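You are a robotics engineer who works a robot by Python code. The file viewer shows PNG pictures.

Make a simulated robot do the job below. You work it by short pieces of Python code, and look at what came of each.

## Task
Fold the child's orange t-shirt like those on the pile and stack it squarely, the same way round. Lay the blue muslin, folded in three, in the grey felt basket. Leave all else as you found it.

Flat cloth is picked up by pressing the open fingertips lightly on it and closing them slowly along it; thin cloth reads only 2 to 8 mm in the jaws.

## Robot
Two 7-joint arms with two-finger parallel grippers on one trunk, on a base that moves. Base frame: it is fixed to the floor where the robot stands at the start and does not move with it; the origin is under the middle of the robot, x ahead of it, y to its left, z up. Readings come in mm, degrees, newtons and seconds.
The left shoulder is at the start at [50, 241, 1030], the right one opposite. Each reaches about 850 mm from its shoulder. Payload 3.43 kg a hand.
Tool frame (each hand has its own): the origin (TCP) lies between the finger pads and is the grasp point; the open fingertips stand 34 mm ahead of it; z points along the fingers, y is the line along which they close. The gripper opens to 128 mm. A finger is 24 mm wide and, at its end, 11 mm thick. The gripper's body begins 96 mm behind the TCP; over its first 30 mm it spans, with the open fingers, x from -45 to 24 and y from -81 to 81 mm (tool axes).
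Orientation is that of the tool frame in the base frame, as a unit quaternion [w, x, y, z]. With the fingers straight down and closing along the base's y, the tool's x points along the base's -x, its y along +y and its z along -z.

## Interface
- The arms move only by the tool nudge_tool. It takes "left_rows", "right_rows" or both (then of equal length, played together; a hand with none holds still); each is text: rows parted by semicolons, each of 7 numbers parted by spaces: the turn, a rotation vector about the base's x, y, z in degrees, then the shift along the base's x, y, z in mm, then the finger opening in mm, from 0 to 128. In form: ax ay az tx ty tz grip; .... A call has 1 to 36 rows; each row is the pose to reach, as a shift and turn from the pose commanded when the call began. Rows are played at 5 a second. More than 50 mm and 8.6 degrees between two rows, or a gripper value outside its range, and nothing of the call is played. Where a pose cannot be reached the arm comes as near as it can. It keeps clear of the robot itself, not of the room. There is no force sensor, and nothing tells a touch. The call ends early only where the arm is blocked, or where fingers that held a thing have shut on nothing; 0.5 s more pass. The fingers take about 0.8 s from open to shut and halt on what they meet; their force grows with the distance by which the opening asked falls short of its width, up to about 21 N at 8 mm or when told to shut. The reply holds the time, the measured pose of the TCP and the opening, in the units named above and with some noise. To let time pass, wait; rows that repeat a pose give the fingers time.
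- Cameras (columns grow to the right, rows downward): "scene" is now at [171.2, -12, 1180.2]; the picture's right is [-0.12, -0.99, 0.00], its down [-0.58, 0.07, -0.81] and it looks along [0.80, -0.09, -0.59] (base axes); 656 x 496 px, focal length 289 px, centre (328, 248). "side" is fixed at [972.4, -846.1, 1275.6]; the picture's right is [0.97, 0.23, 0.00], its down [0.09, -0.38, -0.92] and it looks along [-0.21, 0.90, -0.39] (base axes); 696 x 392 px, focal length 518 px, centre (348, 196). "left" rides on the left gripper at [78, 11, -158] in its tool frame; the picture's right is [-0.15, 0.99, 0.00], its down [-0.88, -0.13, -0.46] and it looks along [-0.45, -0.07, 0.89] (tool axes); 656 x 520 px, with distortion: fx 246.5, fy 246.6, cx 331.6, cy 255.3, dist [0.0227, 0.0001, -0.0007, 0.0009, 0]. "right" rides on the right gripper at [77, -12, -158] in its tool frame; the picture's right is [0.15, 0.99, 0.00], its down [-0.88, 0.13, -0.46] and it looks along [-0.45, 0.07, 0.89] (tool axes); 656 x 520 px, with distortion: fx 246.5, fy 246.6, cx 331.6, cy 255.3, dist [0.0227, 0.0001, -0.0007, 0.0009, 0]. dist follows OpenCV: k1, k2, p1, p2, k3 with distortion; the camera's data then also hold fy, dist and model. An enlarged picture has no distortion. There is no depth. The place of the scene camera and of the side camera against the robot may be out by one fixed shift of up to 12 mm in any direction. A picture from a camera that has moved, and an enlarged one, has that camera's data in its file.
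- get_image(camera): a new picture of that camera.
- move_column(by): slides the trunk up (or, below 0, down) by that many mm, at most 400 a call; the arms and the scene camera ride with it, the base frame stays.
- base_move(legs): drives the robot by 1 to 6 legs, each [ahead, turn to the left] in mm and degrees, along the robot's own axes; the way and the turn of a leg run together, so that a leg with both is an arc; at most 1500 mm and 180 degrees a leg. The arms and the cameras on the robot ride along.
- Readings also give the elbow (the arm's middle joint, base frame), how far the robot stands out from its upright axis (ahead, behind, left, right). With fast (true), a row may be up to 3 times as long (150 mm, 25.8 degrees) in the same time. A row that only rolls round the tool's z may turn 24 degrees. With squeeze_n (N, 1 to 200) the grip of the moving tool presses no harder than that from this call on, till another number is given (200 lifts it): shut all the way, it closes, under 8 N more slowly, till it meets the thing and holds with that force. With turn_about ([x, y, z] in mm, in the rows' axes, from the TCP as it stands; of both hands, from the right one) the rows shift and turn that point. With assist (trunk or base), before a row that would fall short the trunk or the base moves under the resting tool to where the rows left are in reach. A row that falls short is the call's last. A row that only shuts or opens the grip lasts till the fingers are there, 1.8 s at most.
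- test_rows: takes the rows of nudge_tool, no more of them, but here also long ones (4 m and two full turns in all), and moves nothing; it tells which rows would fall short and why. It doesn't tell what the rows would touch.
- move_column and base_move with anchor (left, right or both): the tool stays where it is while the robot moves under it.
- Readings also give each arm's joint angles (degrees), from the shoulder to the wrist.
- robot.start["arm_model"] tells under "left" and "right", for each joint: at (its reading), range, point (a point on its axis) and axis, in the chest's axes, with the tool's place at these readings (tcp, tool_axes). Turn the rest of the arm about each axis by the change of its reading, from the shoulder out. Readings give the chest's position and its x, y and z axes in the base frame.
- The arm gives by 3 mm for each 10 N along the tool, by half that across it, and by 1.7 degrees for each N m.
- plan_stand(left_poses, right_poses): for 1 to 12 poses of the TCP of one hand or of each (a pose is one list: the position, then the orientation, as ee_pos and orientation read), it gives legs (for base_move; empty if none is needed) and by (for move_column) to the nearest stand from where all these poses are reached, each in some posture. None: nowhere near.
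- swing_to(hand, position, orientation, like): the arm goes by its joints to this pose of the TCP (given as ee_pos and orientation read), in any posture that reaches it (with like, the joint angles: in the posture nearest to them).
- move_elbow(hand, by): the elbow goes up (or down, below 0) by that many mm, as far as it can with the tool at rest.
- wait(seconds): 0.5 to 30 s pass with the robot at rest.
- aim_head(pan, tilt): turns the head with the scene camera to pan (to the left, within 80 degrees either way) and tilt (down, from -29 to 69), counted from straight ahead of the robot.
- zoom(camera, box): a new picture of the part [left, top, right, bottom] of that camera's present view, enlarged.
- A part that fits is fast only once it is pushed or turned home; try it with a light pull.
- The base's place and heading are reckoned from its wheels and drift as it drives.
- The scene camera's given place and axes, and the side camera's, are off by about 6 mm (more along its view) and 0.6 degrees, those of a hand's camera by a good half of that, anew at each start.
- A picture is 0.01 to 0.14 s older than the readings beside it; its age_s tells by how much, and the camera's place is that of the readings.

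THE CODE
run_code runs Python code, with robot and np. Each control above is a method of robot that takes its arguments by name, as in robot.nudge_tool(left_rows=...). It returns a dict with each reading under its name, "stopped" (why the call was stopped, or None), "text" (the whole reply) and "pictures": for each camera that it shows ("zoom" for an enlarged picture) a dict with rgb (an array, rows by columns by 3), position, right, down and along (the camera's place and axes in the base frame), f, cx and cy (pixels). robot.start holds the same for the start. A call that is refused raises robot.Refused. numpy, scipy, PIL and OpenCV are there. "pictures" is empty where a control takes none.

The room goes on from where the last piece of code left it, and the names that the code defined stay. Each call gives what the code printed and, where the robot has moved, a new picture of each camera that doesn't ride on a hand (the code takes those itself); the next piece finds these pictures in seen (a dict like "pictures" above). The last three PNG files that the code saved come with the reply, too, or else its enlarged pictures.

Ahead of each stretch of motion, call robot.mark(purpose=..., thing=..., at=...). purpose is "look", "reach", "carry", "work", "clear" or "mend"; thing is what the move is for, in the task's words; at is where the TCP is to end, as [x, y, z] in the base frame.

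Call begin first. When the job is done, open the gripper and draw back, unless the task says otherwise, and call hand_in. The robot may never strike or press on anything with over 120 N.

Request:
begin()

```text
The code runs in /workdir/runs/start0.
clock: 0.0
left_ee_pos: [410.3, 160.2, 1060.7]
left_orientation: [0.001, 0.0, 1.0, -0.001]
left_width: 128.0
left_joint angles: [143.2, 31.6, -113.6, 91.3, -46.3, 97.3, -127.0]
left_elbow: [220.0, 388.0, 1244.0]
right_ee_pos: [331.5, -170.1, 975.3]
right_orientation: [0.0, 0.001, 1.0, 0.0]
right_width: 128.0
right_joint angles: [125.4, 46.3, -92.9, 119.4, -57.5, 97.5, -105.2]
right_elbow: [237.0, -451.0, 1161.0]
trunk travel left (down, up): [-201.0, 200.0]
robot x, y, heading: [2.1, 1.2, 0.2]
stands out: [460.0, 280.0, 460.0, 510.0]
chest position: [-0.0, -0.0, 1029.8]
chest axes: [[1.0, 0.0, 0.0], [0.0, 1.0, 0.0], [0.0, 0.0, 1.0]]
head pan, tilt: [-6.7, 36.1]
at 0 s; pictures: scene, side
```

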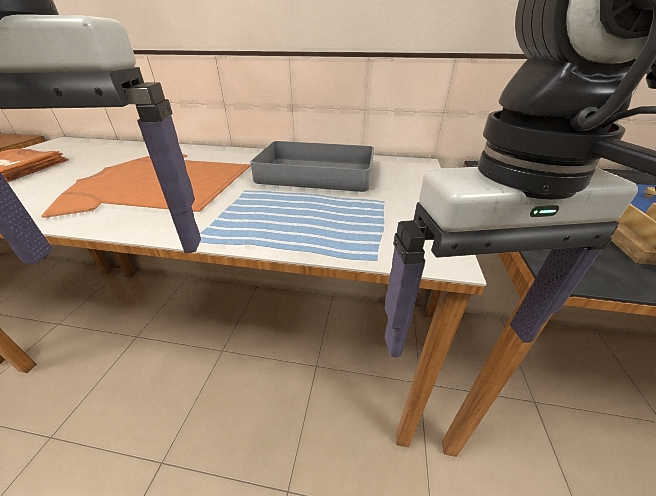

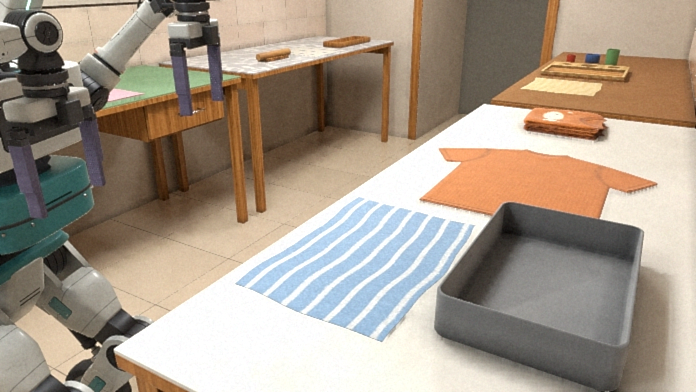

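```python
import json
from PIL import Image
print(robot.start.keys())
for k,v in robot.start.items():
    if k not in('pictures','text'): print(k, v)
for c,p in robot.start['pictures'].items():
    print(c,{k:v for k,v in p.items() if k!='rgb'})
def sv(p,name):
    Image.fromarray(np.asarray(p['rgb']).astype('uint8')).save(name)
z1=robot.zoom(camera='side',box=[500,90,630,160])['pictures']['zoom']; sv(z1,'z1.png')
z2=robot.zoom(camera='side',box=[400,110,680,260])['pictures']['zoom']; sv(z2,'z2.png')
z3=robot.zoom(camera='scene',box=[0,120,110,200])['pictures']['zoom']; sv(z3,'z3.png')
print({k:v for k,v in z1.items() if k!='rgb'}, z1['rgb'].shape)
```

```text
dict_keys(['stopped', 'text', 'clock', 'left_ee_pos', 'left_orientation', 'left_width', 'left_joint angles', 'left_elbow', 'right_ee_pos', 'right_orientation', 'right_width', 'right_joint angles', 'right_elbow', 'trunk travel left (down, up)', 'robot x, y, heading', 'stands out', 'chest position', 'chest axes', 'head pan, tilt', 'pictures', 'arm_model'])
stopped None
clock 0.0
left_ee_pos [410.3, 160.2, 1060.7]
left_orientation [0.001, 0.0, 1.0, -0.001]
left_width 128.0
left_joint angles [143.2, 31.6, -113.6, 91.3, -46.3, 97.3, -127.0]
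left_elbow [220.0, 388.0, 1244.0]
right_ee_pos [331.5, -170.1, 975.3]
right_orientation [0.0, 0.001, 1.0, 0.0]
right_width 128.0
right_joint angles [125.4, 46.3, -92.9, 119.4, -57.5, 97.5, -105.2]
right_elbow [237.0, -451.0, 1161.0]
trunk travel left (down, up) [-201.0, 200.0]
robot x, y, heading [2.1, 1.2, 0.2]
stands out [460.0, 280.0, 460.0, 510.0]
chest position [-0.0, -0.0, 1029.8]
chest axes [[1.0, 0.0, 0.0], [0.0, 1.0, 0.0], [0.0, 0.0, 1.0]]
head pan, tilt [-6.7, 36.1]
arm_model {'left': {'at': [143.24, 31.6, -113.65, 91.29, -46.33, 97.27, -127.01], 'range': [[-66.0, 170.0], [-23.0, 147.0], [-147.0, 147.0], [2.0, 144.0], [-164.0, 164.0], [-115.0, 115.0], [-172.0, 172.0]], 'point': [[50.0, 176.7, 0.0], [50.0, 241.1, 0.0], [97.4, 289.9, 63.5], [220.2, 388.0, 214.4], [288.0, 322.1, 240.5], [409.8, 160.6, 266.9], [409.9, 160.5, 211.9]], 'axis': [[0.0, -1.0, 0.0], [-0.8011, 0.0, 0.5985], [-0.5097, -0.524, -0.6824], [0.6081, 0.3416, -0.7166], [-0.597, 0.7918, -0.1291], [0.7984, 0.6021, 0.001], [-0.0024, 0.0015, 1.0]], 'slides': [False, False, False, False, False, False, False], 'tcp': [410.3, 160.2, 30.9], 'tool_axes': [[-1.0, -0.0002, -0.0024], [-0.0002, 1.0, -0.0015], [0.0024, -0.0015, -1.0]]}, 'right': {'at': [125.35, 46.26, -92.93, 119.41, -57.45, 97.5, -105.22], 'range': [[-66.0, 170.0], [-23.0, 147.0], [-147.0, 147.0], [2.0, 144.0], [-164.0, 164.0], [-115.0, 115.0], [-172.0, 172.0]], 'point': [[50.0, -176.8, 0.0], [50.0, -241.2, 0.0], [102.4, -308.3, 37.2], [237.2, -451.3, 131.5], [278.2, -365.3, 154.8], [331.5, -170.3, 181.5], [331.5, -170.2, 126.5]], 'axis': [[0.0, -1.0, 0.0], [0.5786, 0.0, -0.8156], [0.5639, -0.7225, 0.4], [-0.5477, 0.0354, 0.8359], [0.2616, 0.9562, 0.131], [-0.9646, 0.2638, 0.0004], [-0.0003, 0.0006, -1.0]], 'slides': [False, False, False, False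, False, False, False], 'tcp': [331.5, -170.1, -54.5], 'tool_axes': [[-1.0, 0.0013, 0.0003], [0.0013, 1.0, 0.0006], [-0.0003, 0.0006, -1.0]]}}
scene {'position': array([ 171.2,  -12. , 1180.2]), 'right': array([-0.1174, -0.9931,  0.    ]), 'down': array([-0.5847,  0.0691, -0.8083]), 'along': array([ 0.8027, -0.0949, -0.5888]), 'f': 289.3, 'cx': 328.0, 'cy': 248.0, 'age_s': 0.017}
right {'position': array([ 254.2, -181. , 1133.7]), 'right': array([-1.461e-01,  9.893e-01,  2.000e-04]), 'down': array([0.8805, 0.1299, 0.4559]), 'along': array([ 0.4509,  0.0668, -0.8901]), 'f': 246.5, 'cx': 331.6, 'cy': 255.3, 'fy': 246.6, 'dist': array([ 0.0227,  0.0001, -0.0007,  0.0009,  0.    ]), 'model': 'radial', 'age_s': 0.018}
left {'position': array([ 331.9,  172.1, 1218.5]), 'right': array([ 0.1453,  0.9894, -0.0013]), 'down': array([ 0.8794, -0.1285,  0.4584]), 'along': array([ 0.4534, -0.0678, -0.8887]), 'f': 246.5, 'cx': 331.6, 'cy': 255.3, 'fy': 246.6, 'dist': array([ 0.0227,  0.0001, -0.0007,  0.0009,  0.    ]), 'model': 'radial', 'age_s': 0.017}
side {'position': array([ 972.4, -846.1, 1275.6]), 'right': array([0.9729, 0.2314, 0.    ]), 'down': array([ 0.0905, -0.3805, -0.9204]), 'along': array([-0.213 ,  0.8954, -0.3911]), 'f': 518.5, 'cx': 348.0, 'cy': 196.0, 'age_s': 0.082}
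{'position': array([ 972.4, -846.1, 1275.6]), 'right': array([0.9729, 0.2314, 0.    ]), 'down': array([ 0.0905, -0.3805, -0.9204]), 'along': array([-0.213 ,  0.8954, -0.3911]), 'f': 2775.8, 'cx': -813.8, 'cy': 576.1, 'age_s': 0.082} (392, 696, 3)
at 0 s; pictures: z1.png, z2.png, z3.png
```

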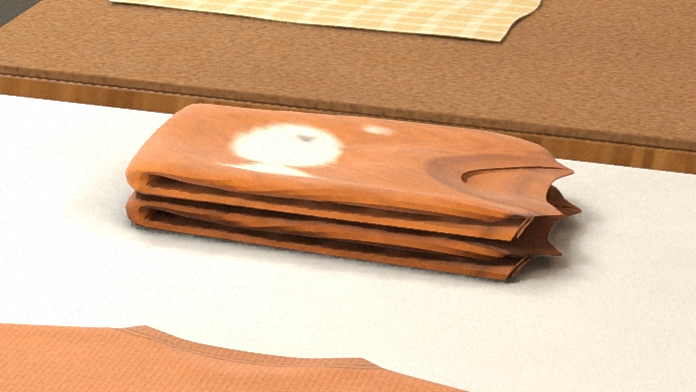

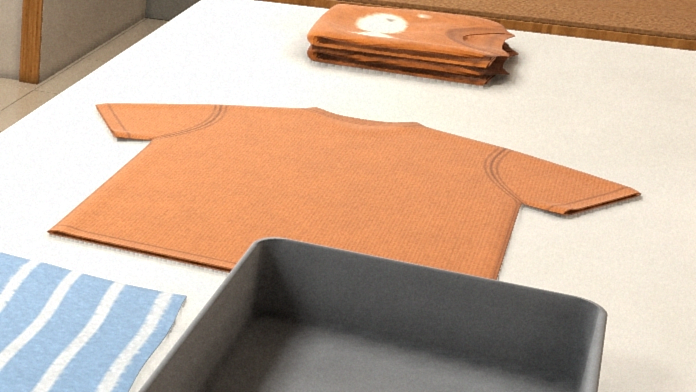

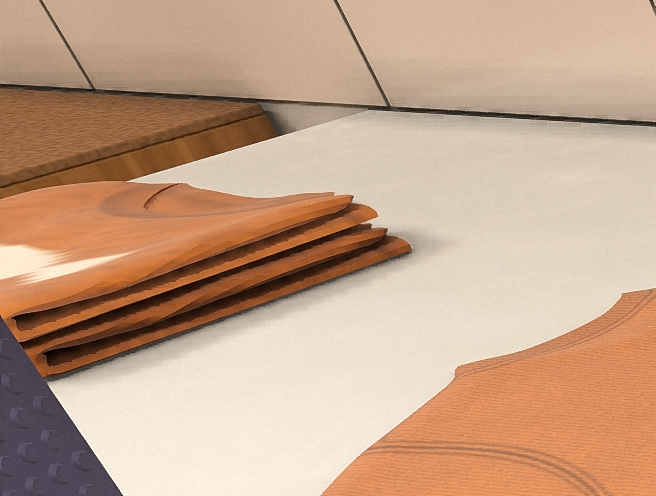

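```python
S0=robot.start['pictures']
sv(S0['left'],'l0.png'); sv(S0['right'],'r0.png')
z1=robot.zoom(camera='side',box=[515,95,615,151])['pictures']['zoom']; 
Image.fromarray(z1['rgb']).resize((1392,784),Image.LANCZOS).save('z1.png')
```

```text
at 0 s; pictures: l0.png, r0.png, z1.png
```

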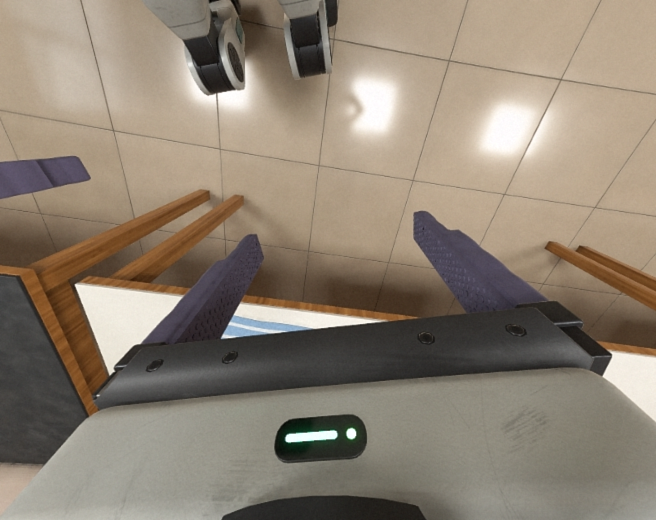

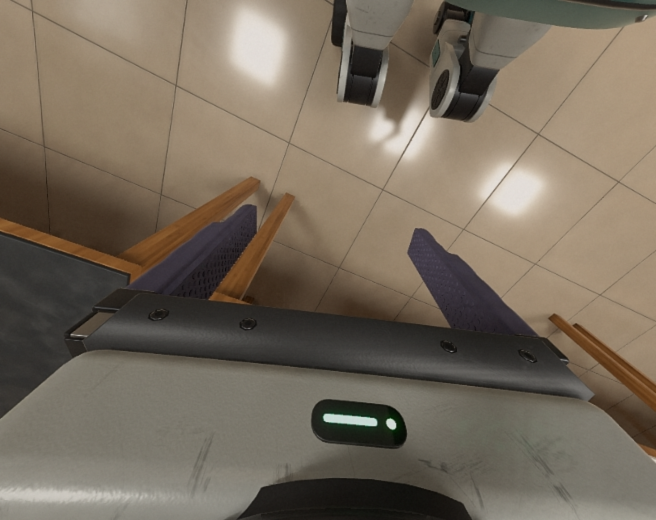

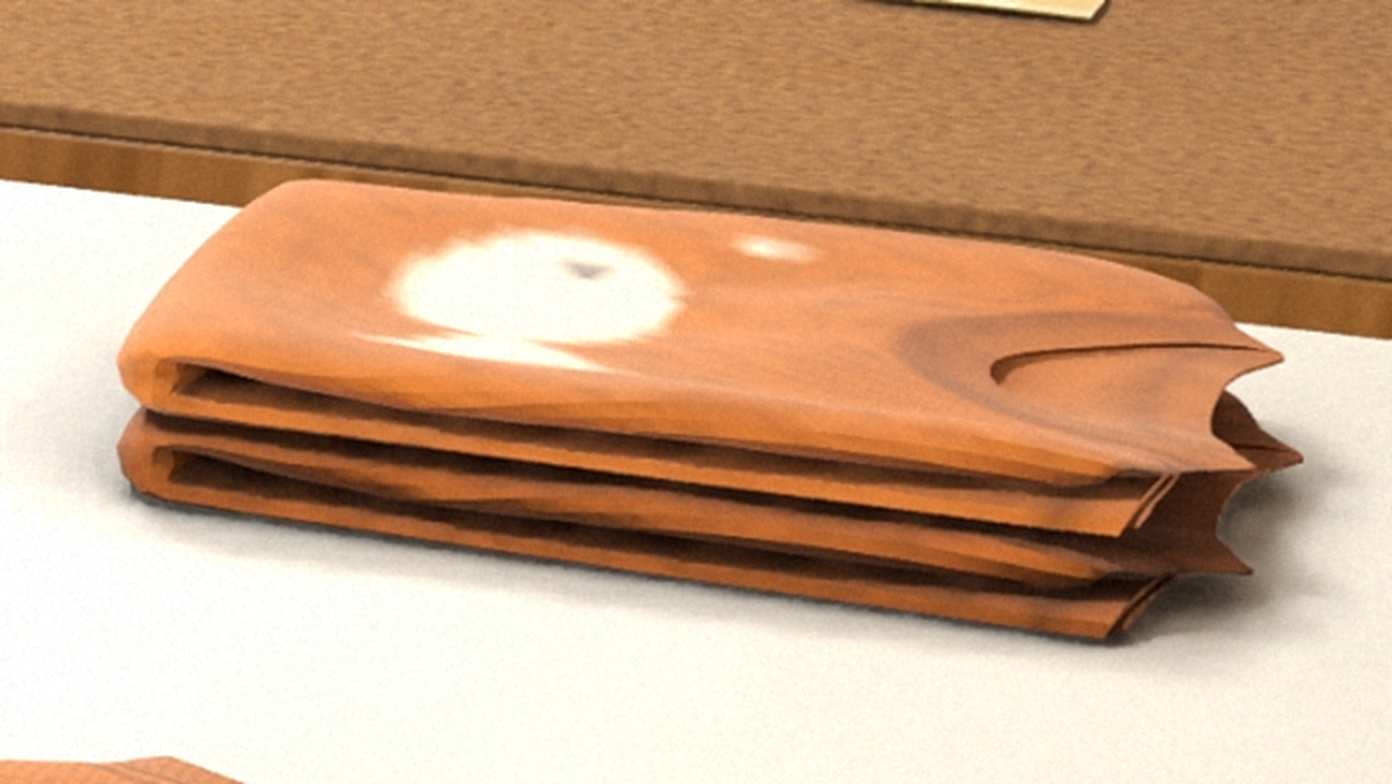

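```python
import cv2
def ray(p,u,v):
    if 'dist' in p and p.get('dist') is not None:
        K=np.array([[p['f'],0,p['cx']],[0,p.get('fy',p['f']),p['cy']],[0,0,1]])
        x,y=cv2.undistortPoints(np.array([[[u,v]]],float),K,np.array(p['dist'],float))[0,0]
    else:
        x=(u-p['cx'])/p['f']; y=(v-p['cy'])/p['f']
    d=np.array(p['along'])+x*np.array(p['right'])+y*np.array(p['down'])
    return np.array(p['position'],float), d/np.linalg.norm(d)
def onz(p,u,v,z):
    o,d=ray(p,u,v); return o+d*(z-o[2])/d[2]
def tri(*obs):
    A=np.zeros((3,3));b=np.zeros(3);R=[]
    for p,u,v in obs:
        o,d=ray(p,u,v); M=np.eye(3)-np.outer(d,d);A+=M;b+=M@o;R.append((o,M))
    X=np.linalg.solve(A,b)
    return X.round(1),[round(float(np.linalg.norm(M@(X-o))),1) for o,M in R]
def proj(p,X):
    X=np.atleast_2d(np.array(X,float))-np.array(p['position'])
    x=X@np.array(p['right']);y=X@np.array(p['down']);z=X@np.array(p['along'])
    x=x/z;y=y/z
    if 'dist' in p and p.get('dist') is not None:
        k1,k2,p1,p2,k3=p['dist'];r2=x*x+y*y;s=1+k1*r2+k2*r2*r2+k3*r2**3
        x,y=x*s+2*p1*x*y+p2*(r2+2*x*x), y*s+p1*(r2+2*y*y)+2*p2*x*y
    return np.stack([x*p['f']+p['cx'],y*p.get('fy',p['f'])+p['cy']],-1)
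def Z(cam,box,name=None):
    z=robot.zoom(camera=cam,box=box)['pictures']['zoom']
    if name: sv(z,name)
    return z
za=Z('scene',[180,120,420,300],'a.png')
zb=Z('side',[220,170,560,362],'b.png')
zc=Z('scene',[20,110,260,290],'c.png')
```

```text
at 0 s; pictures: a.png, b.png, c.png
```

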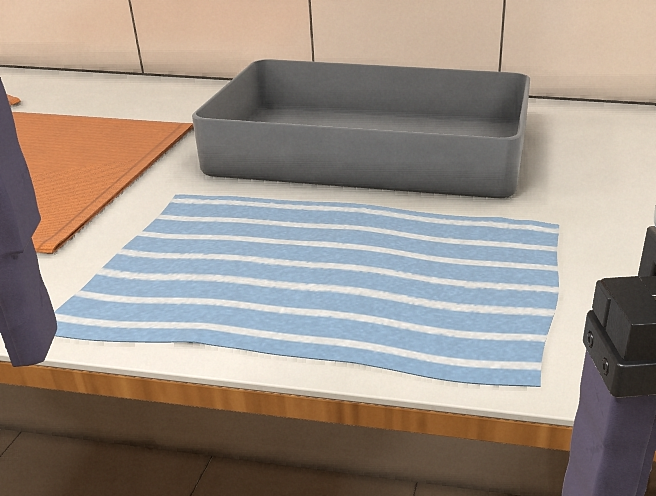

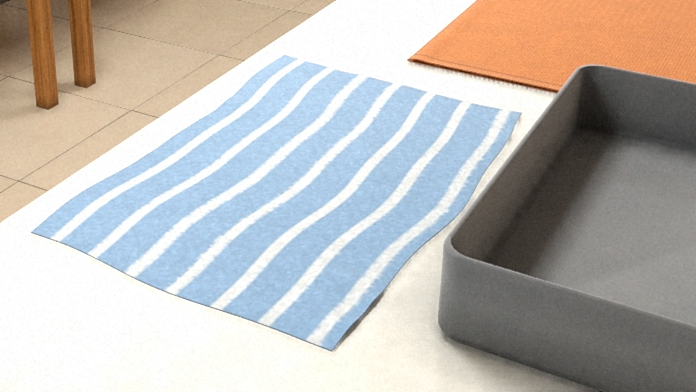

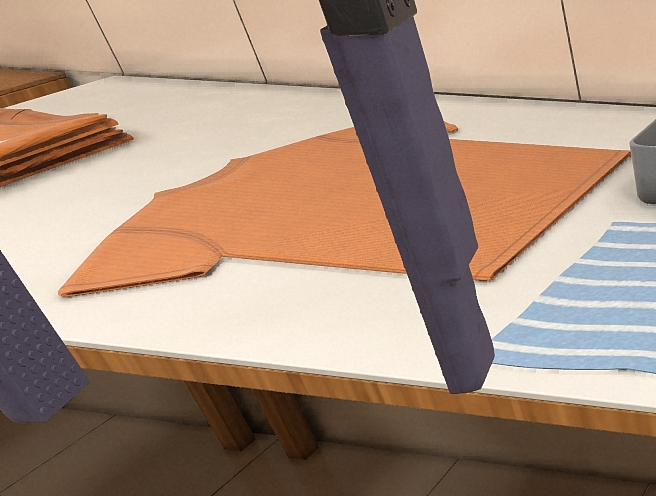

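```python
print('musl far-left',tri((za,175,195),(zb,521,113)))
print('musl far-right',tri((za,559,224),(zb,333,349)))
print('musl near-right',tri((za,541,386),(zb,31,232)))
print('shirt hem near',tri((zc,488,279),(zb,409,60)))
print('sleeve near tip',tri((zc,59,294),(z2,96,105)))
print('armpit near',tri((zc,222,256),(z2,152,140)))
print('collar near',tri((zc,155,193),(z2,315,107)))
print('collar far',tri((zc,232,159),(z2,416,122)))
print('table corner', tri((S0['scene'],486,285),(S0['side'],115,348)))
def top(p,z,x0,x1,y0,y1,s=1.0,name=None,grid=50):
    # image up = +x, image left = +y
    H=int((x1-x0)*s);W=int((y1-y0)*s)
    r,c=np.mgrid[0:H,0:W]
    P=np.stack([x1-r/s,y1-c/s,np.full(r.shape,z,float)],-1).reshape(-1,3)
    uv=proj(p,P).reshape(H,W,2).astype('float32')
    dep=((P-np.array(p['position']))@np.array(p['along'])).reshape(H,W)
    uv[dep<=0]=-10
    im=cv2.remap(np.asarray(p['rgb']).astype('uint8'),uv[...,0]-0.5,uv[...,1]-0.5,cv2.INTER_CUBIC)
    im=np.ascontiguousarray(im)
    if grid:
        ov=im.copy()
        for x in range(int(np.ceil(x0/grid)*grid),int(x1)+1,grid):
            rr=int(round((x1-x)*s));cv2.line(ov,(0,rr),(W,rr),(0,0,0),1)
        for y in range(int(np.ceil(y0/grid)*grid),int(y1)+1,grid):
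            cc=int(round((y1-y)*s));cv2.line(ov,(cc,0),(cc,H),(0,0,0),1)
        im=cv2.addWeighted(ov,0.25,im,0.75,0)
        for x in range(int(np.ceil(x0/grid)*grid),int(x1)+1,grid):
            rr=int(round((x1-x)*s));cv2.putText(im,str(x),(2,rr-2),0,0.4,(200,0,0),1)
        for y in range(int(np.ceil(y0/grid)*grid),int(y1)+1,grid):
            cc=int(round((y1-y)*s));cv2.putText(im,str(y),(cc+2,12),0,0.4,(0,0,200),1)
    if name: Image.fromarray(im).save(name)
    return im
```

```text
musl far-left (array([1004.6,  144.8,  804.6]), [0.9, 0.9])
musl far-right (array([ 884.3, -258.5,  804.6]), [2.3, 2.3])
musl near-right (array([ 621.1, -171.5,  806.3]), [3.5, 3.5])
shirt hem near (array([881.2, 248. , 807.3]), [1.3, 1.3])
sleeve near tip (array([894.5, 636.7, 808.9]), [1.6, 1.6])
armpit near (array([963.5, 528.6, 807.1]), [1.1, 1.1])
collar near (array([1146.4,  691.1,  807. ]), [0.4, 0.4])
collar far (array([1253.6,  656.2,  807.5]), [0.1, 0.1])
table corner (array([ 529.5, -357. ,  803.2]), [4.2, 4.2])
at 0 s; pictures: none, as the robot has not moved
```

```python
top(S0['scene'],805,450,1700,-500,1300,0.7,'a.png',100)
zs=Z('side',[330,80,696,286])
top(S0['side'],805,450,1700,-500,1300,0.7,'b.png',100)
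zp=Z('side',[510,90,626,155]); 
top(zp,805,1000,1500,700,1300,1.5,'c.png',50)
```

```text
at 0 s; pictures: a.png, b.png, c.png
```

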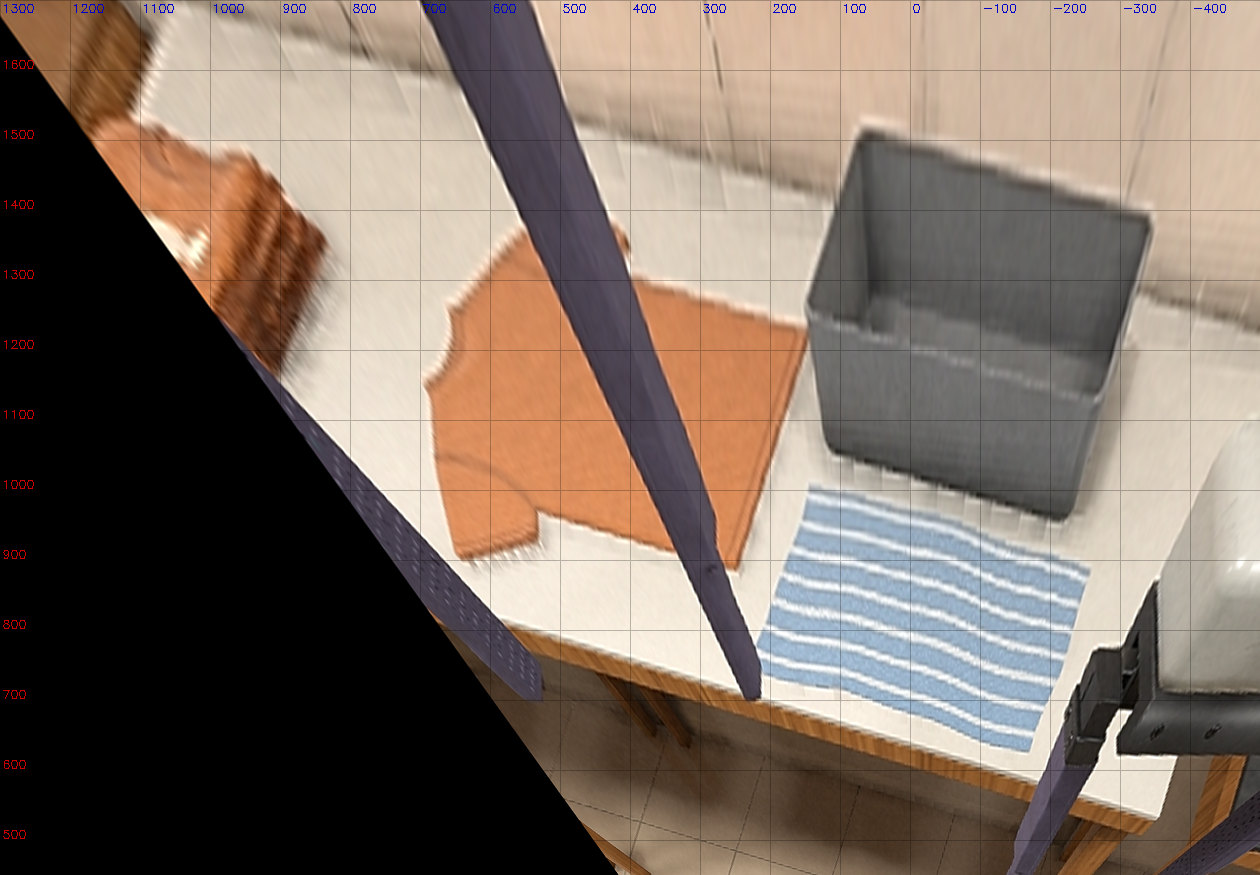

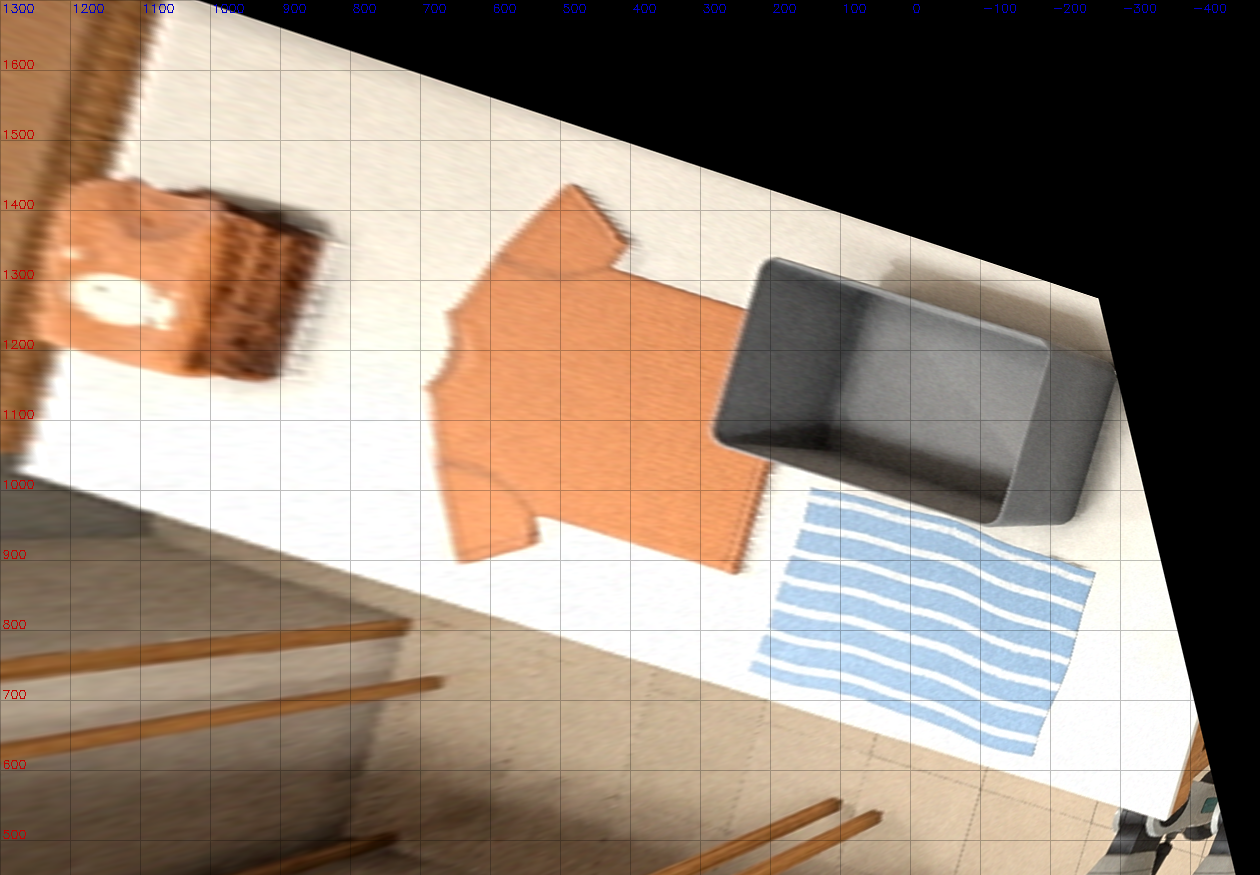

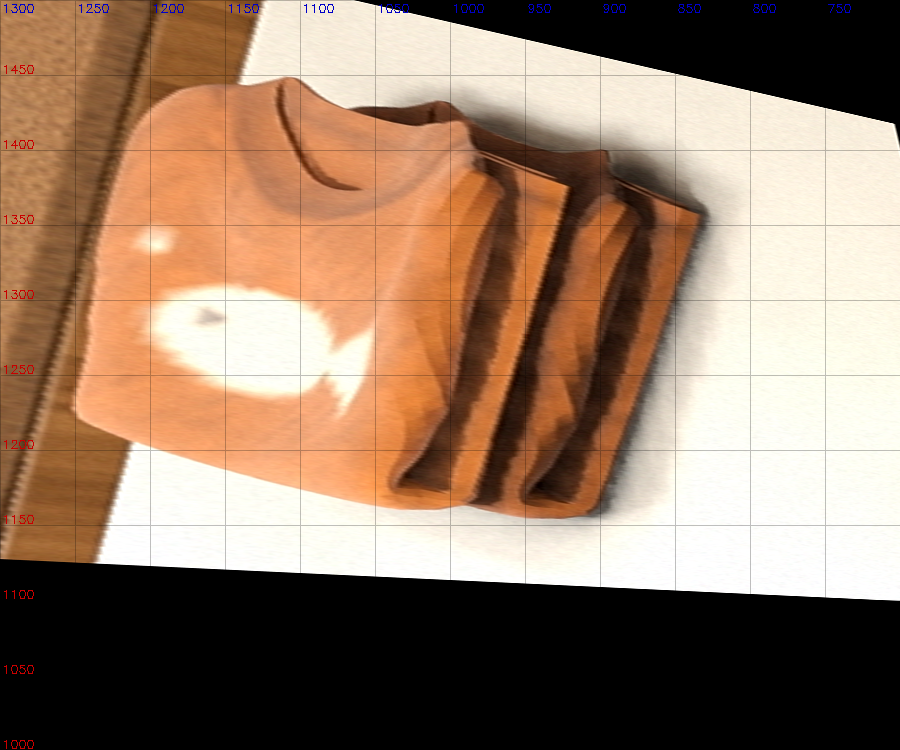

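```python
zr=Z('side',[0,100,260,392],'a.png')
zl=Z('left',[120,0,380,130],'b.png')
zrr=Z('right',[300,0,656,150],'c.png')
print(zr['rgb'].shape, zl['rgb'].shape)
```

```text
(392, 696, 3) (521, 656, 3)
at 0 s; pictures: a.png, b.png, c.png
```

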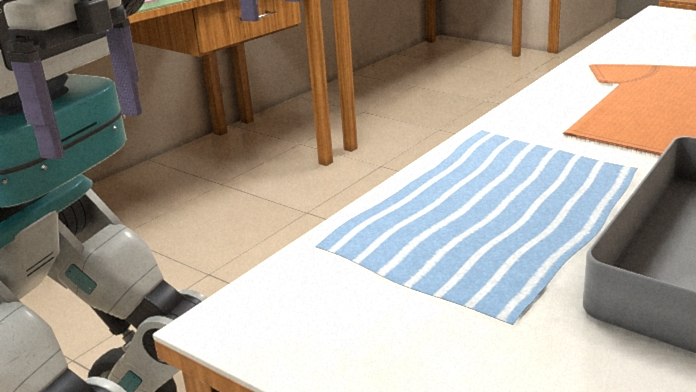

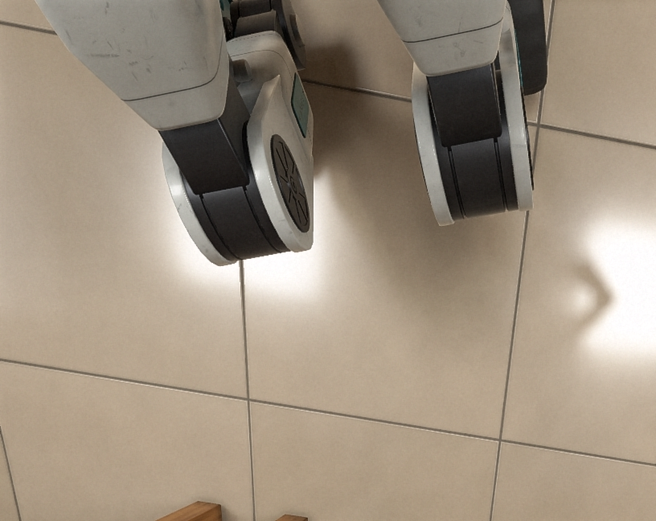

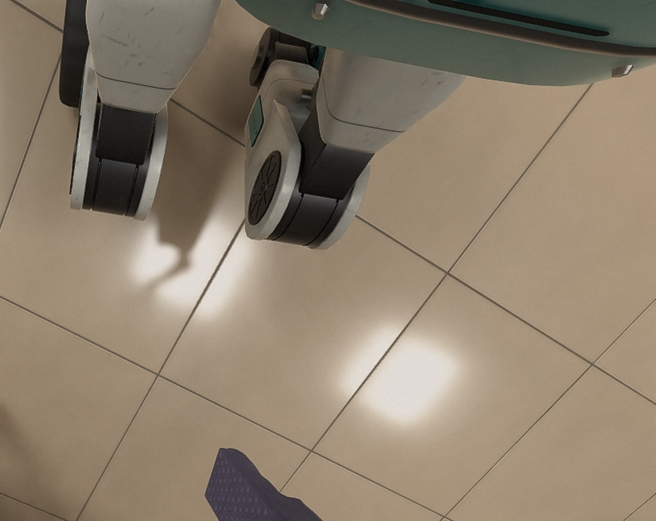

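```python
a=Z('side',[0,130,200,243]);b=Z('side',[0,243,200,356]);
Image.fromarray(np.vstack([a['rgb'],b['rgb']])).save('a.png')
print('left knee', tri((zl,488,216),(zrr,108,212)))
print('right knee', tri((zl,268,257),(zrr,295,245)))
for z in (750,800,850,900): print(z, onz(zrr,520,84,z).round(), onz(zrr,320,12,z).round(), onz(zrr,622,70,z).round())
for y in (-150,0,150):
    o,d=ray(S0['side'],84,165); print(y,(o+d*(y-o[1])/d[1]).round())
# table legs
for (u,v) in [(404,445),(450,455),(106,272),(129,276)]: print(onz(S0['scene'],u,v,0).round())
Z('scene',[60,220,500,480],'b.png');
```

```text
left knee (array([  -17.8,    42. , -1408.7]), [62.3, 62.3])
right knee (array([235.6,   0.8, 704.7]), [18.0, 18.0])
750 [116.  91. 750.] [102. -47. 750.] [100. 150. 750.]
800 [134.  55. 800.] [122. -64. 800.] [120. 107. 800.]
850 [152.  20. 850.] [142. -82. 850.] [140.  63. 850.]
900 [170. -15. 900.] [162. -99. 900.] [160.  20. 900.]
-150 [ 352. -150.  983.]
0 [218.   0. 920.]
150 [ 84. 150. 857.]
[ 558. -332.    0.]
[ 510. -481.    0.]
[1690. 1199.    0.]
[1634. 1041.    0.]
at 0 s; pictures: a.png, b.png
```

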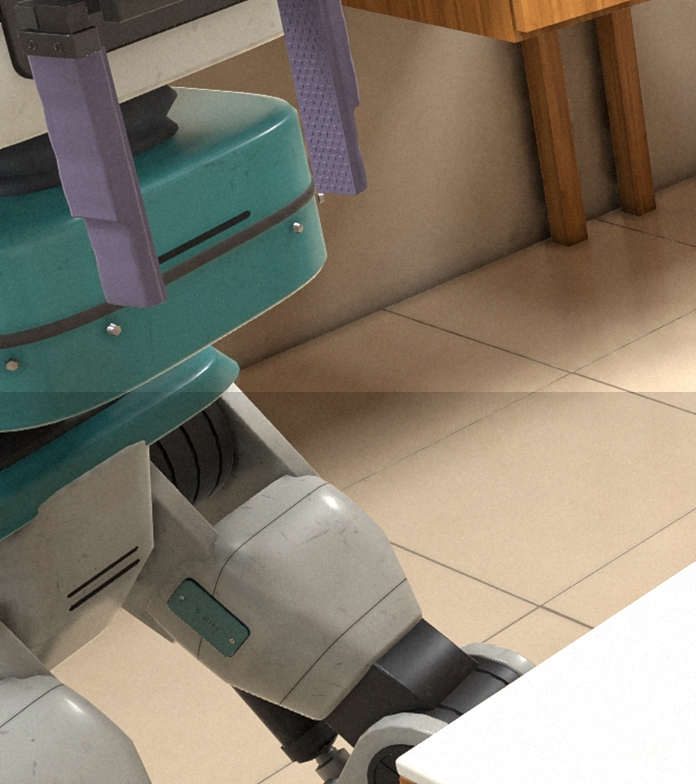

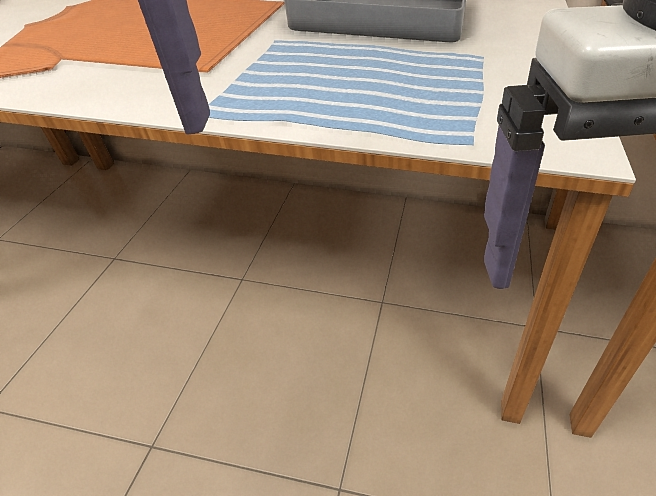

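```python
print('right knee', tri((zl,268,257),(zrr,108,212)))
print('left knee', tri((zl,488,216),(zrr,295,245)))
print(tri((a,114,329),(zrr,320,12)), tri((a,298,227),(zrr,622,70)))
for nm,(u,v) in dict(top=(275,125),bot=(322,262),low=(225,352)).items():
    o,d=ray(a,u,v); print(nm,(o+d*(110-o[1])/d[1]).round())
o,d=ray(b,330,110); print('thigh',(o+d*(110-o[1])/d[1]).round())
TH=np.radians(-16.8)
U=np.array([np.cos(TH),np.sin(TH),0]);V=np.array([-np.sin(TH),np.cos(TH),0]);O=np.array([529,-360,0.])
def T(P): P=np.array(P,float)-O; return np.array([P@U,P@V,P[2]]).round(1)
for nm,P in dict(hemN=(881,248,807),hemF=(1232,147,807),colN=(1146,691,807),colF=(1254,656,807),slN=(895,637,807),slF=(1437,483,807),armN=(963,529,807),pile1=(1155,905,805),pile2=(1358,832,805),rob=(2,1,0)).items(): print(nm,T(P))
print(T(onz(S0['side'],115,348,803)),T(onz(S0['side'],485,104,803)),T(onz(S0['scene'],486,285,803)),T(onz(S0['scene'],48,236,803)))
```

```text
right knee (array([ 191.8, -122.4,  337.4]), [6.0, 6.0])
left knee (array([196.5, 141.6, 379.6]), [6.5, 6.5])
(array([124.1, -66.7, 806. ]), [0.6, 0.6]) (array([120.7,  99.3, 804.5]), [3.2, 3.2])
top [106. 110. 871.]
bot [120. 110. 772.]
low [ 23. 110. 691.]
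thigh [ 84. 110. 575.]
hemN [161.2 683.8 807. ]
hemF [526.5 688.6 807. ]
colN [ 286.9 1184.5  807. ]
colF [ 400.4 1182.2  807. ]
slN [  62.2 1060.2  807. ]
slF [ 625.6 1069.5  807. ]
armN [158.5 976.5 807. ]
pile1 [ 233.7 1391.9  805. ]
pile2 [ 449.1 1380.7  805. ]
rob [-608.8  193.3    0. ]
[-2.50e+00 -7.00e-01  8.03e+02] [   6.5 1713.6  803. ] [  2.2   6.4 803. ] [ -1.  975.9 803. ]
at 0 s; pictures: none, as the robot has not moved
```

```python
for (u,v) in [(243,221),(262,210),(163,203),(386,141)]: print('side leg',T(onz(S0['side'],u,v,0)))
print('scene leg',T(onz(S0['scene'],27,368,0)), 'table legs',T([558,-332,0]),T([1690,1199,0]),T([1634,1041,0]))
from scipy.spatial.transform import Rotation as Rot
from scipy.optimize import least_squares
AM=robot.start['arm_model']
def fk(hand,q,full=False):
    m=AM[hand];R=np.eye(3);t=np.zeros(3);pts=[]
    for i in range(7):
        a=np.array(m['axis'][i]);a=a/np.linalg.norm(a);p=np.array(m['point'][i])
        pts.append(R@p+t)
        Ri=Rot.from_rotvec(a*np.radians(q[i]-m['at'][i])).as_matrix()
        t=R@(p-Ri@p)+t;R=R@Ri
    P=R@np.array(m['tcp'])+t;A=R@np.array(m['tool_axes']).T
    return (P,A,pts) if full else (P,A)
def ik(hand,P,A,q0,w=0.02):
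    rg=np.array(AM[hand]['range'])
    def f(q):
        p,a=fk(hand,q)
        return np.r_[p-P,Rot.from_matrix(a@A.T).as_rotvec()*300,w*(q-q0)]
    r=least_squares(f,np.clip(q0,rg[:,0]+1,rg[:,1]-1),bounds=(rg[:,0],rg[:,1]))
    return r.x.round(1),np.linalg.norm(r.fun[:3]).round(1),(np.linalg.norm(r.fun[3:6])/300*57.3).round(1)
D0=np.diag([-1.,1,-1])
def RZ(a): return Rot.from_euler('z',a,degrees=True).as_matrix()
def RY(a): return Rot.from_euler('y',a,degrees=True).as_matrix()
def RX(a): return Rot.from_euler('x',a,degrees=True).as_matrix()
for hand,s in (('left',1),('right',-1)):
  for yaw in (-90,90):
    for x in (280,450,620,650):
        print(hand,yaw,x,ik(hand,np.array([x,s*190,839-1030.]),RZ(yaw)@D0,np.array(AM[hand]['at'])))
```

```text
side leg [-1275.4  1647.4     0. ]
side leg [-1277.5  1819.      0. ]
side leg [-1864.4  1596.4     0. ]
side leg [-1261.5  3437.1     0. ]
scene leg [  34.2 1663.9    0. ] table legs [19.7 35.2  0. ] [ 660.8 1828.     0. ] [ 652.9 1660.6    0. ]
left -90 280 (array([  69.4,   44.4,  -55.7,  143.5,  -84. ,  115. , -172. ]), np.float64(18.7), np.float64(2.9))
left -90 450 (array([ 126.4,   32.1, -128.7,  126.7,  -90. ,   62.3, -172. ]), np.float64(69.0), np.float64(18.1))
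left -90 620 (array([ 127.5,   17.5, -147. ,  106.2,  -96.9,   38.1, -172. ]), np.float64(94.4), np.float64(30.0))
left -90 650 (array([ 125.5,   16.8, -147. ,  102.1,  -98.3,   37.1, -172. ]), np.float64(99.6), np.float64(32.1))
left 90 280 (array([ 154. ,   34.1, -147. ,  141.3,  -59.3,   50.3,  -20.7]), np.float64(0.0), np.float64(0.0))
left 90 450 (array([ 137.5,   24.4, -147. ,  104.4,  -48.5,   56.3,  -45.5]), np.float64(0.0), np.float64(0.0))
left 90 620 (array([ 110.2,   12.5, -132.4,   47.8,  -49.4,   78.4,  -66.6]), np.float64(0.0), np.float64(0.0))
left 90 650 (array([ 102. ,    5.1, -127.9,   25.6,  -51.7,   86.2,  -74.9]), np.float64(0.0), np.float64(0.0))
right -90 280 (array([ 119.2,   54.3, -109.1,  141.3,  -75.5,   80.4,   -7.1]), np.float64(0.0), np.float64(0.0))
right -90 450 (array([ 113.3,   41.4, -111.7,  104.3,  -74.5,   80.4,  -31.7]), np.float64(0.0), np.float64(0.0))
right -90 620 (array([ 102.5,   17. , -110.4,   47.7,  -69.9,   86.1,  -62.1]), np.float64(0.0), np.float64(0.0))
right -90 650 (array([  98.3,    7. , -109. ,   25.5,  -70.2,   89.9,  -72.9]), np.float64(0.0), np.float64(0.0))
right 90 280 (array([  69.4,   44.4,  -55.7,  143.5,  -83.9,  115. , -172. ]), np.float64(18.7), np.float64(2.9))
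right 90 450 (array([ 126.4,   32.1, -128.7,  126.8,  -90. ,   62.3, -172. ]), np.float64(69.0), np.float64(18.1))
right 90 620 (array([ 127.5,   17.6, -147. ,  106.2,  -96.9,   38.1, -172. ]), np.float64(94.4), np.float64(30.0))
right 90 650 (array([ 125.5,   16.9, -147. ,  102.1,  -98.3,   37.1, -172. ]), np.float64(99.6), np.float64(32.1))
at 0 s; pictures: none, as the robot has not moved
```

```python
def B(u,v,z=0): return O+u*U+v*V+np.array([0,0,z])
def sim(st,legs):
    x,y,h=st;h=np.radians(h)
    for d,t in legs:
        t=np.radians(t)
        if abs(t)<1e-6: x+=d*np.cos(h);y+=d*np.sin(h)
        else:
            r=d/t;x+=r*(np.sin(h+t)-np.sin(h));y-=r*(np.cos(h+t)-np.cos(h));h+=t
    return np.array([x,y,np.degrees(h)])
st=robot.start['robot x, y, heading'];goal=B(-330,875)
def mk(p): return [[80,p[0]],[p[1],0],[200,-16.8-st[2]-p[0]]]
r=least_squares(lambda p:sim(st,mk(p))[:2]-goal[:2],[60,500]);legs=[[round(float(a),1) for a in l] for l in mk(r.x)]
print(legs,sim(st,legs))
robot.mark(purpose='reach',thing='orange t-shirt',at=B(90,1035,900).tolist())
R=robot.base_move(legs=legs);print(R['text'])
R=robot.aim_head(pan=5,tilt=42);print(R['text'])
```

```text
[[80.0, 63.2], [513.5, 0.0], [200.0, -80.2]] [465.67710343 573.20688496 -16.8       ]
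clock: 9.6
left_ee_pos: [901.6, 624.3, 1060.7]
left_orientation: [0.001, 0.143, 0.99, -0.001]
left_width: 128.0
left_joint angles: [143.1, 31.6, -113.5, 91.2, -46.4, 97.3, -126.9]
left_elbow: [784.0, 897.0, 1243.9]
right_ee_pos: [732.5, 329.6, 975.2]
right_orientation: [0.0, 0.143, 0.99, 0.0]
right_width: 128.0
right_joint angles: [125.2, 46.4, -92.8, 119.5, -57.5, 97.6, -105.2]
right_elbow: [563.0, 86.0, 1161.0]
trunk travel left (down, up): [-201.0, 200.0]
robot x, y, heading: [462.9, 590.9, -16.6]
stands out: [460.0, 280.0, 460.0, 510.0]
chest position: [462.8, 586.5, 1029.8]
chest axes: [[0.9595, -0.2817, 0.0], [0.2817, 0.9595, 0.0001], [0.0, -0.0001, 1.0]]
head pan, tilt: [-6.7, 36.1]
clock: 10.7
left_ee_pos: [901.7, 624.3, 1060.8]
left_orientation: [0.001, 0.143, 0.99, -0.001]
left_width: 128.0
left_joint angles: [143.1, 31.6, -113.5, 91.3, -46.4, 97.3, -126.9]
left_elbow: [784.0, 897.0, 1243.9]
right_ee_pos: [732.5, 329.6, 975.2]
right_orientation: [0.0, 0.143, 0.99, 0.0]
right_width: 128.0
right_joint angles: [125.2, 46.4, -92.8, 119.5, -57.5, 97.6, -105.2]
right_elbow: [563.0, 86.0, 1161.0]
trunk travel left (down, up): [-201.0, 200.0]
robot x, y, heading: [463.0, 590.9, -16.6]
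stands out: [460.0, 280.0, 460.0, 510.0]
chest position: [462.9, 586.5, 1029.8]
chest axes: [[0.9594, -0.2819, 0.0], [0.2819, 0.9594, 0.0], [0.0, 0.0, 1.0]]
head pan, tilt: [4.9, 42.0]
at 11 s; pictures: scene, side
```

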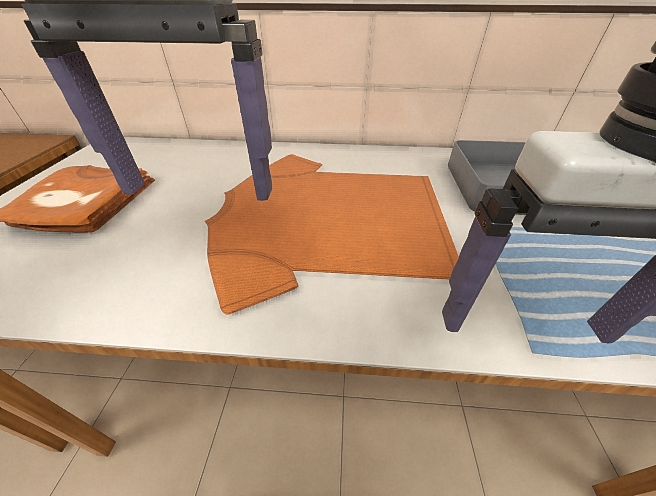

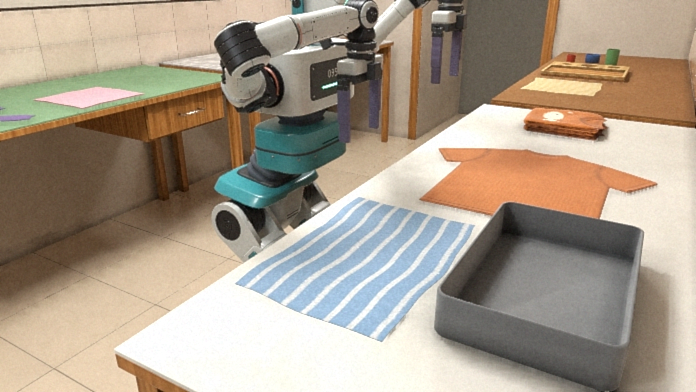

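```python
def topT(p,z,u0,u1,v0,v1,s=1.0,name=None,grid=50):
    H=int((u1-u0)*s);W=int((v1-v0)*s)
    r,c=np.mgrid[0:H,0:W]
    P=O+(u1-r/s).reshape(-1,1)*U+(v1-c/s).reshape(-1,1)*V+np.array([0,0,z])
    uv=proj(p,P).reshape(H,W,2).astype('float32')
    dep=((P-np.array(p['position']))@np.array(p['along'])).reshape(H,W)
    uv[dep<=0]=-10
    im=np.ascontiguousarray(cv2.remap(np.asarray(p['rgb']).astype('uint8'),uv[...,0]-0.5,uv[...,1]-0.5,cv2.INTER_CUBIC))
    if grid:
        ov=im.copy()
        us=range(int(np.ceil(u0/grid)*grid),int(u1)+1,grid);vs=range(int(np.ceil(v0/grid)*grid),int(v1)+1,grid)
        for x in us: rr=int(round((u1-x)*s));cv2.line(ov,(0,rr),(W,rr),(0,0,0),1)
        for y in vs: cc=int(round((v1-y)*s));cv2.line(ov,(cc,0),(cc,H),(0,0,0),1)
        im=cv2.addWeighted(ov,0.22,im,0.78,0)
        for x in us: rr=int(round((u1-x)*s));cv2.putText(im,str(x),(2,rr-2),0,0.4,(200,0,0),1)
        for y in vs: cc=int(round((v1-y)*s));cv2.putText(im,str(y),(cc+2,12),0,0.4,(0,0,200),1)
    if name: Image.fromarray(im).save(name)
    return im
z=Z('scene',[180,110,490,344]);topT(z,806,-30,670,600,1300,1.4,'a.png')
zp1=Z('scene',[0,135,165,260],'b.png')
zs=Z('side',[400,110,680,260]);topT(zs,807,-30,670,600,1300,1.4,'c.png');
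```

```text
at 11 s; pictures: a.png, b.png, c.png
```

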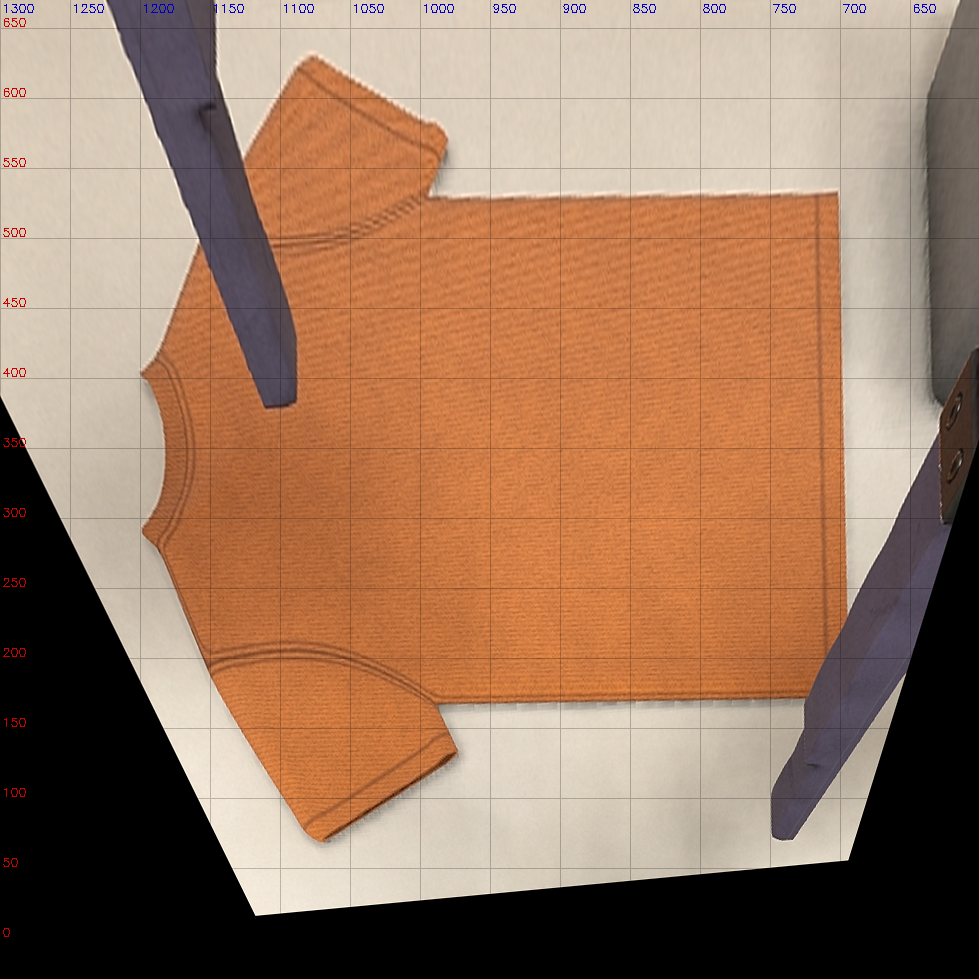

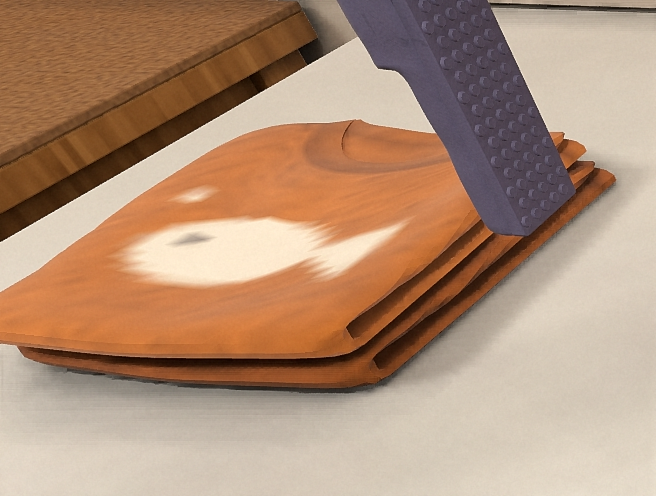

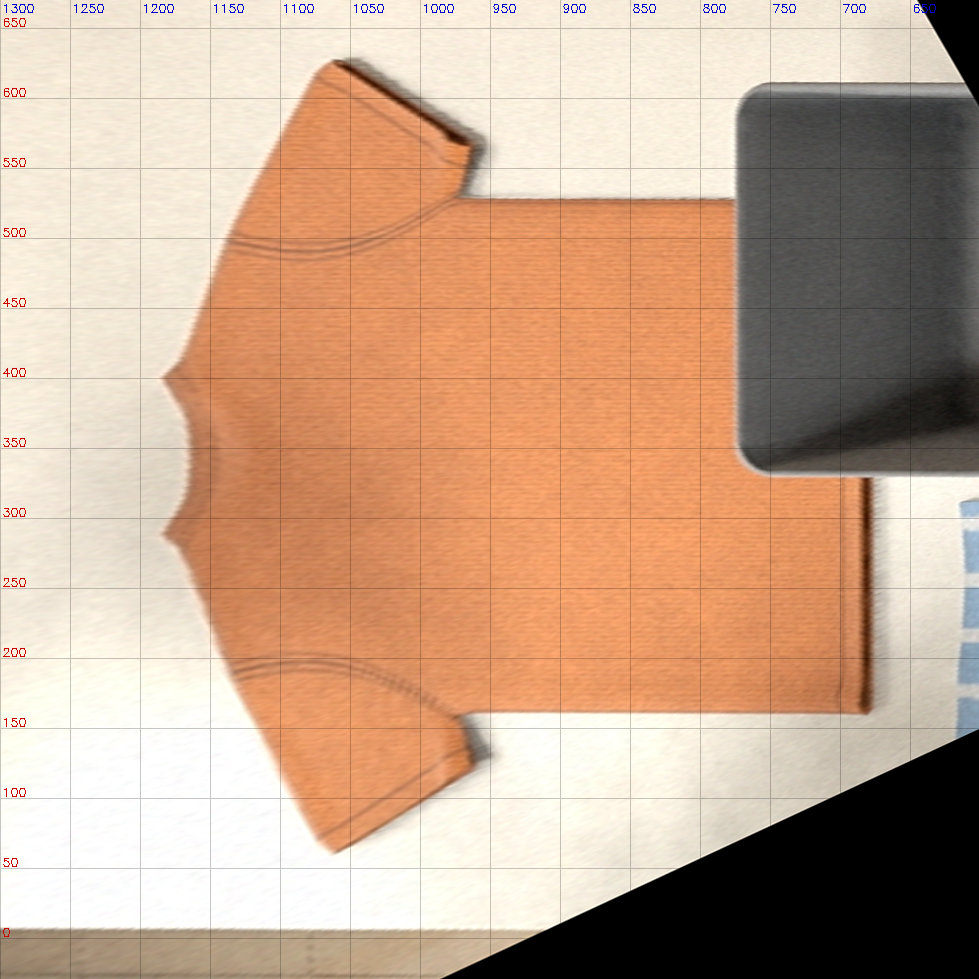

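```python
from scipy.spatial.transform import Slerp
from scipy.interpolate import PchipInterpolator
THd=np.degrees(TH)
def q2R(q): return Rot.from_quat([q[1],q[2],q[3],q[0]]).as_matrix()
def R2q(A): q=Rot.from_matrix(A).as_quat(); return [float(q[3]),float(q[0]),float(q[1]),float(q[2])]
def ori(yaw,tu=0,tv=0):
    # yaw about vertical from 'closing along v'; tu: fingers lean to +u; tv: fingers lean to +v
    return RZ(THd)@RY(-tu)@RX(tv)@RZ(yaw)@D0
CMD={}
def sync(R,hands=('left','right')):
    for h in hands: CMD[h]=[np.array(R[h+'_ee_pos'],float),q2R(R[h+'_orientation']),CMD[h][2] if h in CMD else R[h+'_width']]
sync(R)
def tipT(R,h):
    A=q2R(R[h+'_orientation']);return T(np.array(R[h+'_ee_pos'])+34*A[:,2])
def path(h,keys):
    # keys: (row number, (u,v,z of fingertip centre), orientation, grip)
    P0,A0,g0=CMD[h]
    ts=[0]+[k[0] for k in keys]
    Ps=[P0+34*A0[:,2]]+[B(*k[1]) for k in keys];As=[A0]+[k[2] for k in keys];gs=[g0]+[k[3] for k in keys]
    t=np.arange(1,ts[-1]+1)
    P=PchipInterpolator(ts,np.array(Ps))(t) if len(ts)>2 else np.array([Ps[0]+(Ps[1]-Ps[0])*(0.5*s+0.5*(3*s*s-2*s**3)) for s in t/ts[-1]])
    A=Slerp(ts,Rot.from_matrix(np.array(As)))(t).as_matrix();g=np.interp(t,ts,gs)
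    return [(P[i]-34*A[i][:,2],A[i],g[i]) for i in range(len(t))]
def rows(h,pl):
    P0,A0,_=CMD[h]
    return '; '.join(' '.join('%.2f'%x for x in np.r_[Rot.from_matrix(A@A0.T).as_rotvec(degrees=True),P-P0,g]) for P,A,g in pl)
def show(R):
    print('t',R['clock'],'stopped',R['stopped'])
    for h in('left','right'):
        print(h,'tip',tipT(R,h),'cmd',T(CMD[h][0]+34*CMD[h][1][:,2]),'w',R[h+'_width'],'q',R[h+'_joint angles'])
    print('robot',T(list(R['robot x, y, heading'][:2])+[0])[:2],round(R['robot x, y, heading'][2]-THd,1),'chest z',R['chest position'][2])
def go(left=None,right=None,purpose=None,thing=None,test=False,**kw):
    global R
    pl={h:path(h,k) for h,k in(('left',left),('right',right)) if k}
    args={h+'_rows':rows(h,p) for h,p in pl.items()}
    if test:
        r=robot.test_rows(**args);print(r['text']);return r
    if purpose: robot.mark(purpose=purpose,thing=thing,at=[round(float(x),1) for x in list(pl.values())[0][-1][0]])
    R=robot.nudge_tool(**args,**kw)
    for h,p in pl.items(): CMD[h]=list(p[-1])
    if R['stopped']:
        print(R['text']);sync(R,list(pl))
    show(R);return R
for z in (806,815):
    print(T(onz(zp1,378,384,z)),T(onz(zp1,20,356,z)),T(onz(zp1,615,178,z)))
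L=[(14,(102,1046,850),ori(90),52)];Rr=[(14,(186,716,850),ori(-90),52)]
go(L,Rr,test=True)
```

```text
[ 236.3 1402.8  806. ] [ 240.8 1604.   806. ] [ 448.1 1396.3  806. ]
[ 226.2 1390.3  815. ] [ 230.6 1586.5  815. ] [ 432.8 1383.9  815. ]
every row is in reach
at 11 s; pictures: scene, side
```

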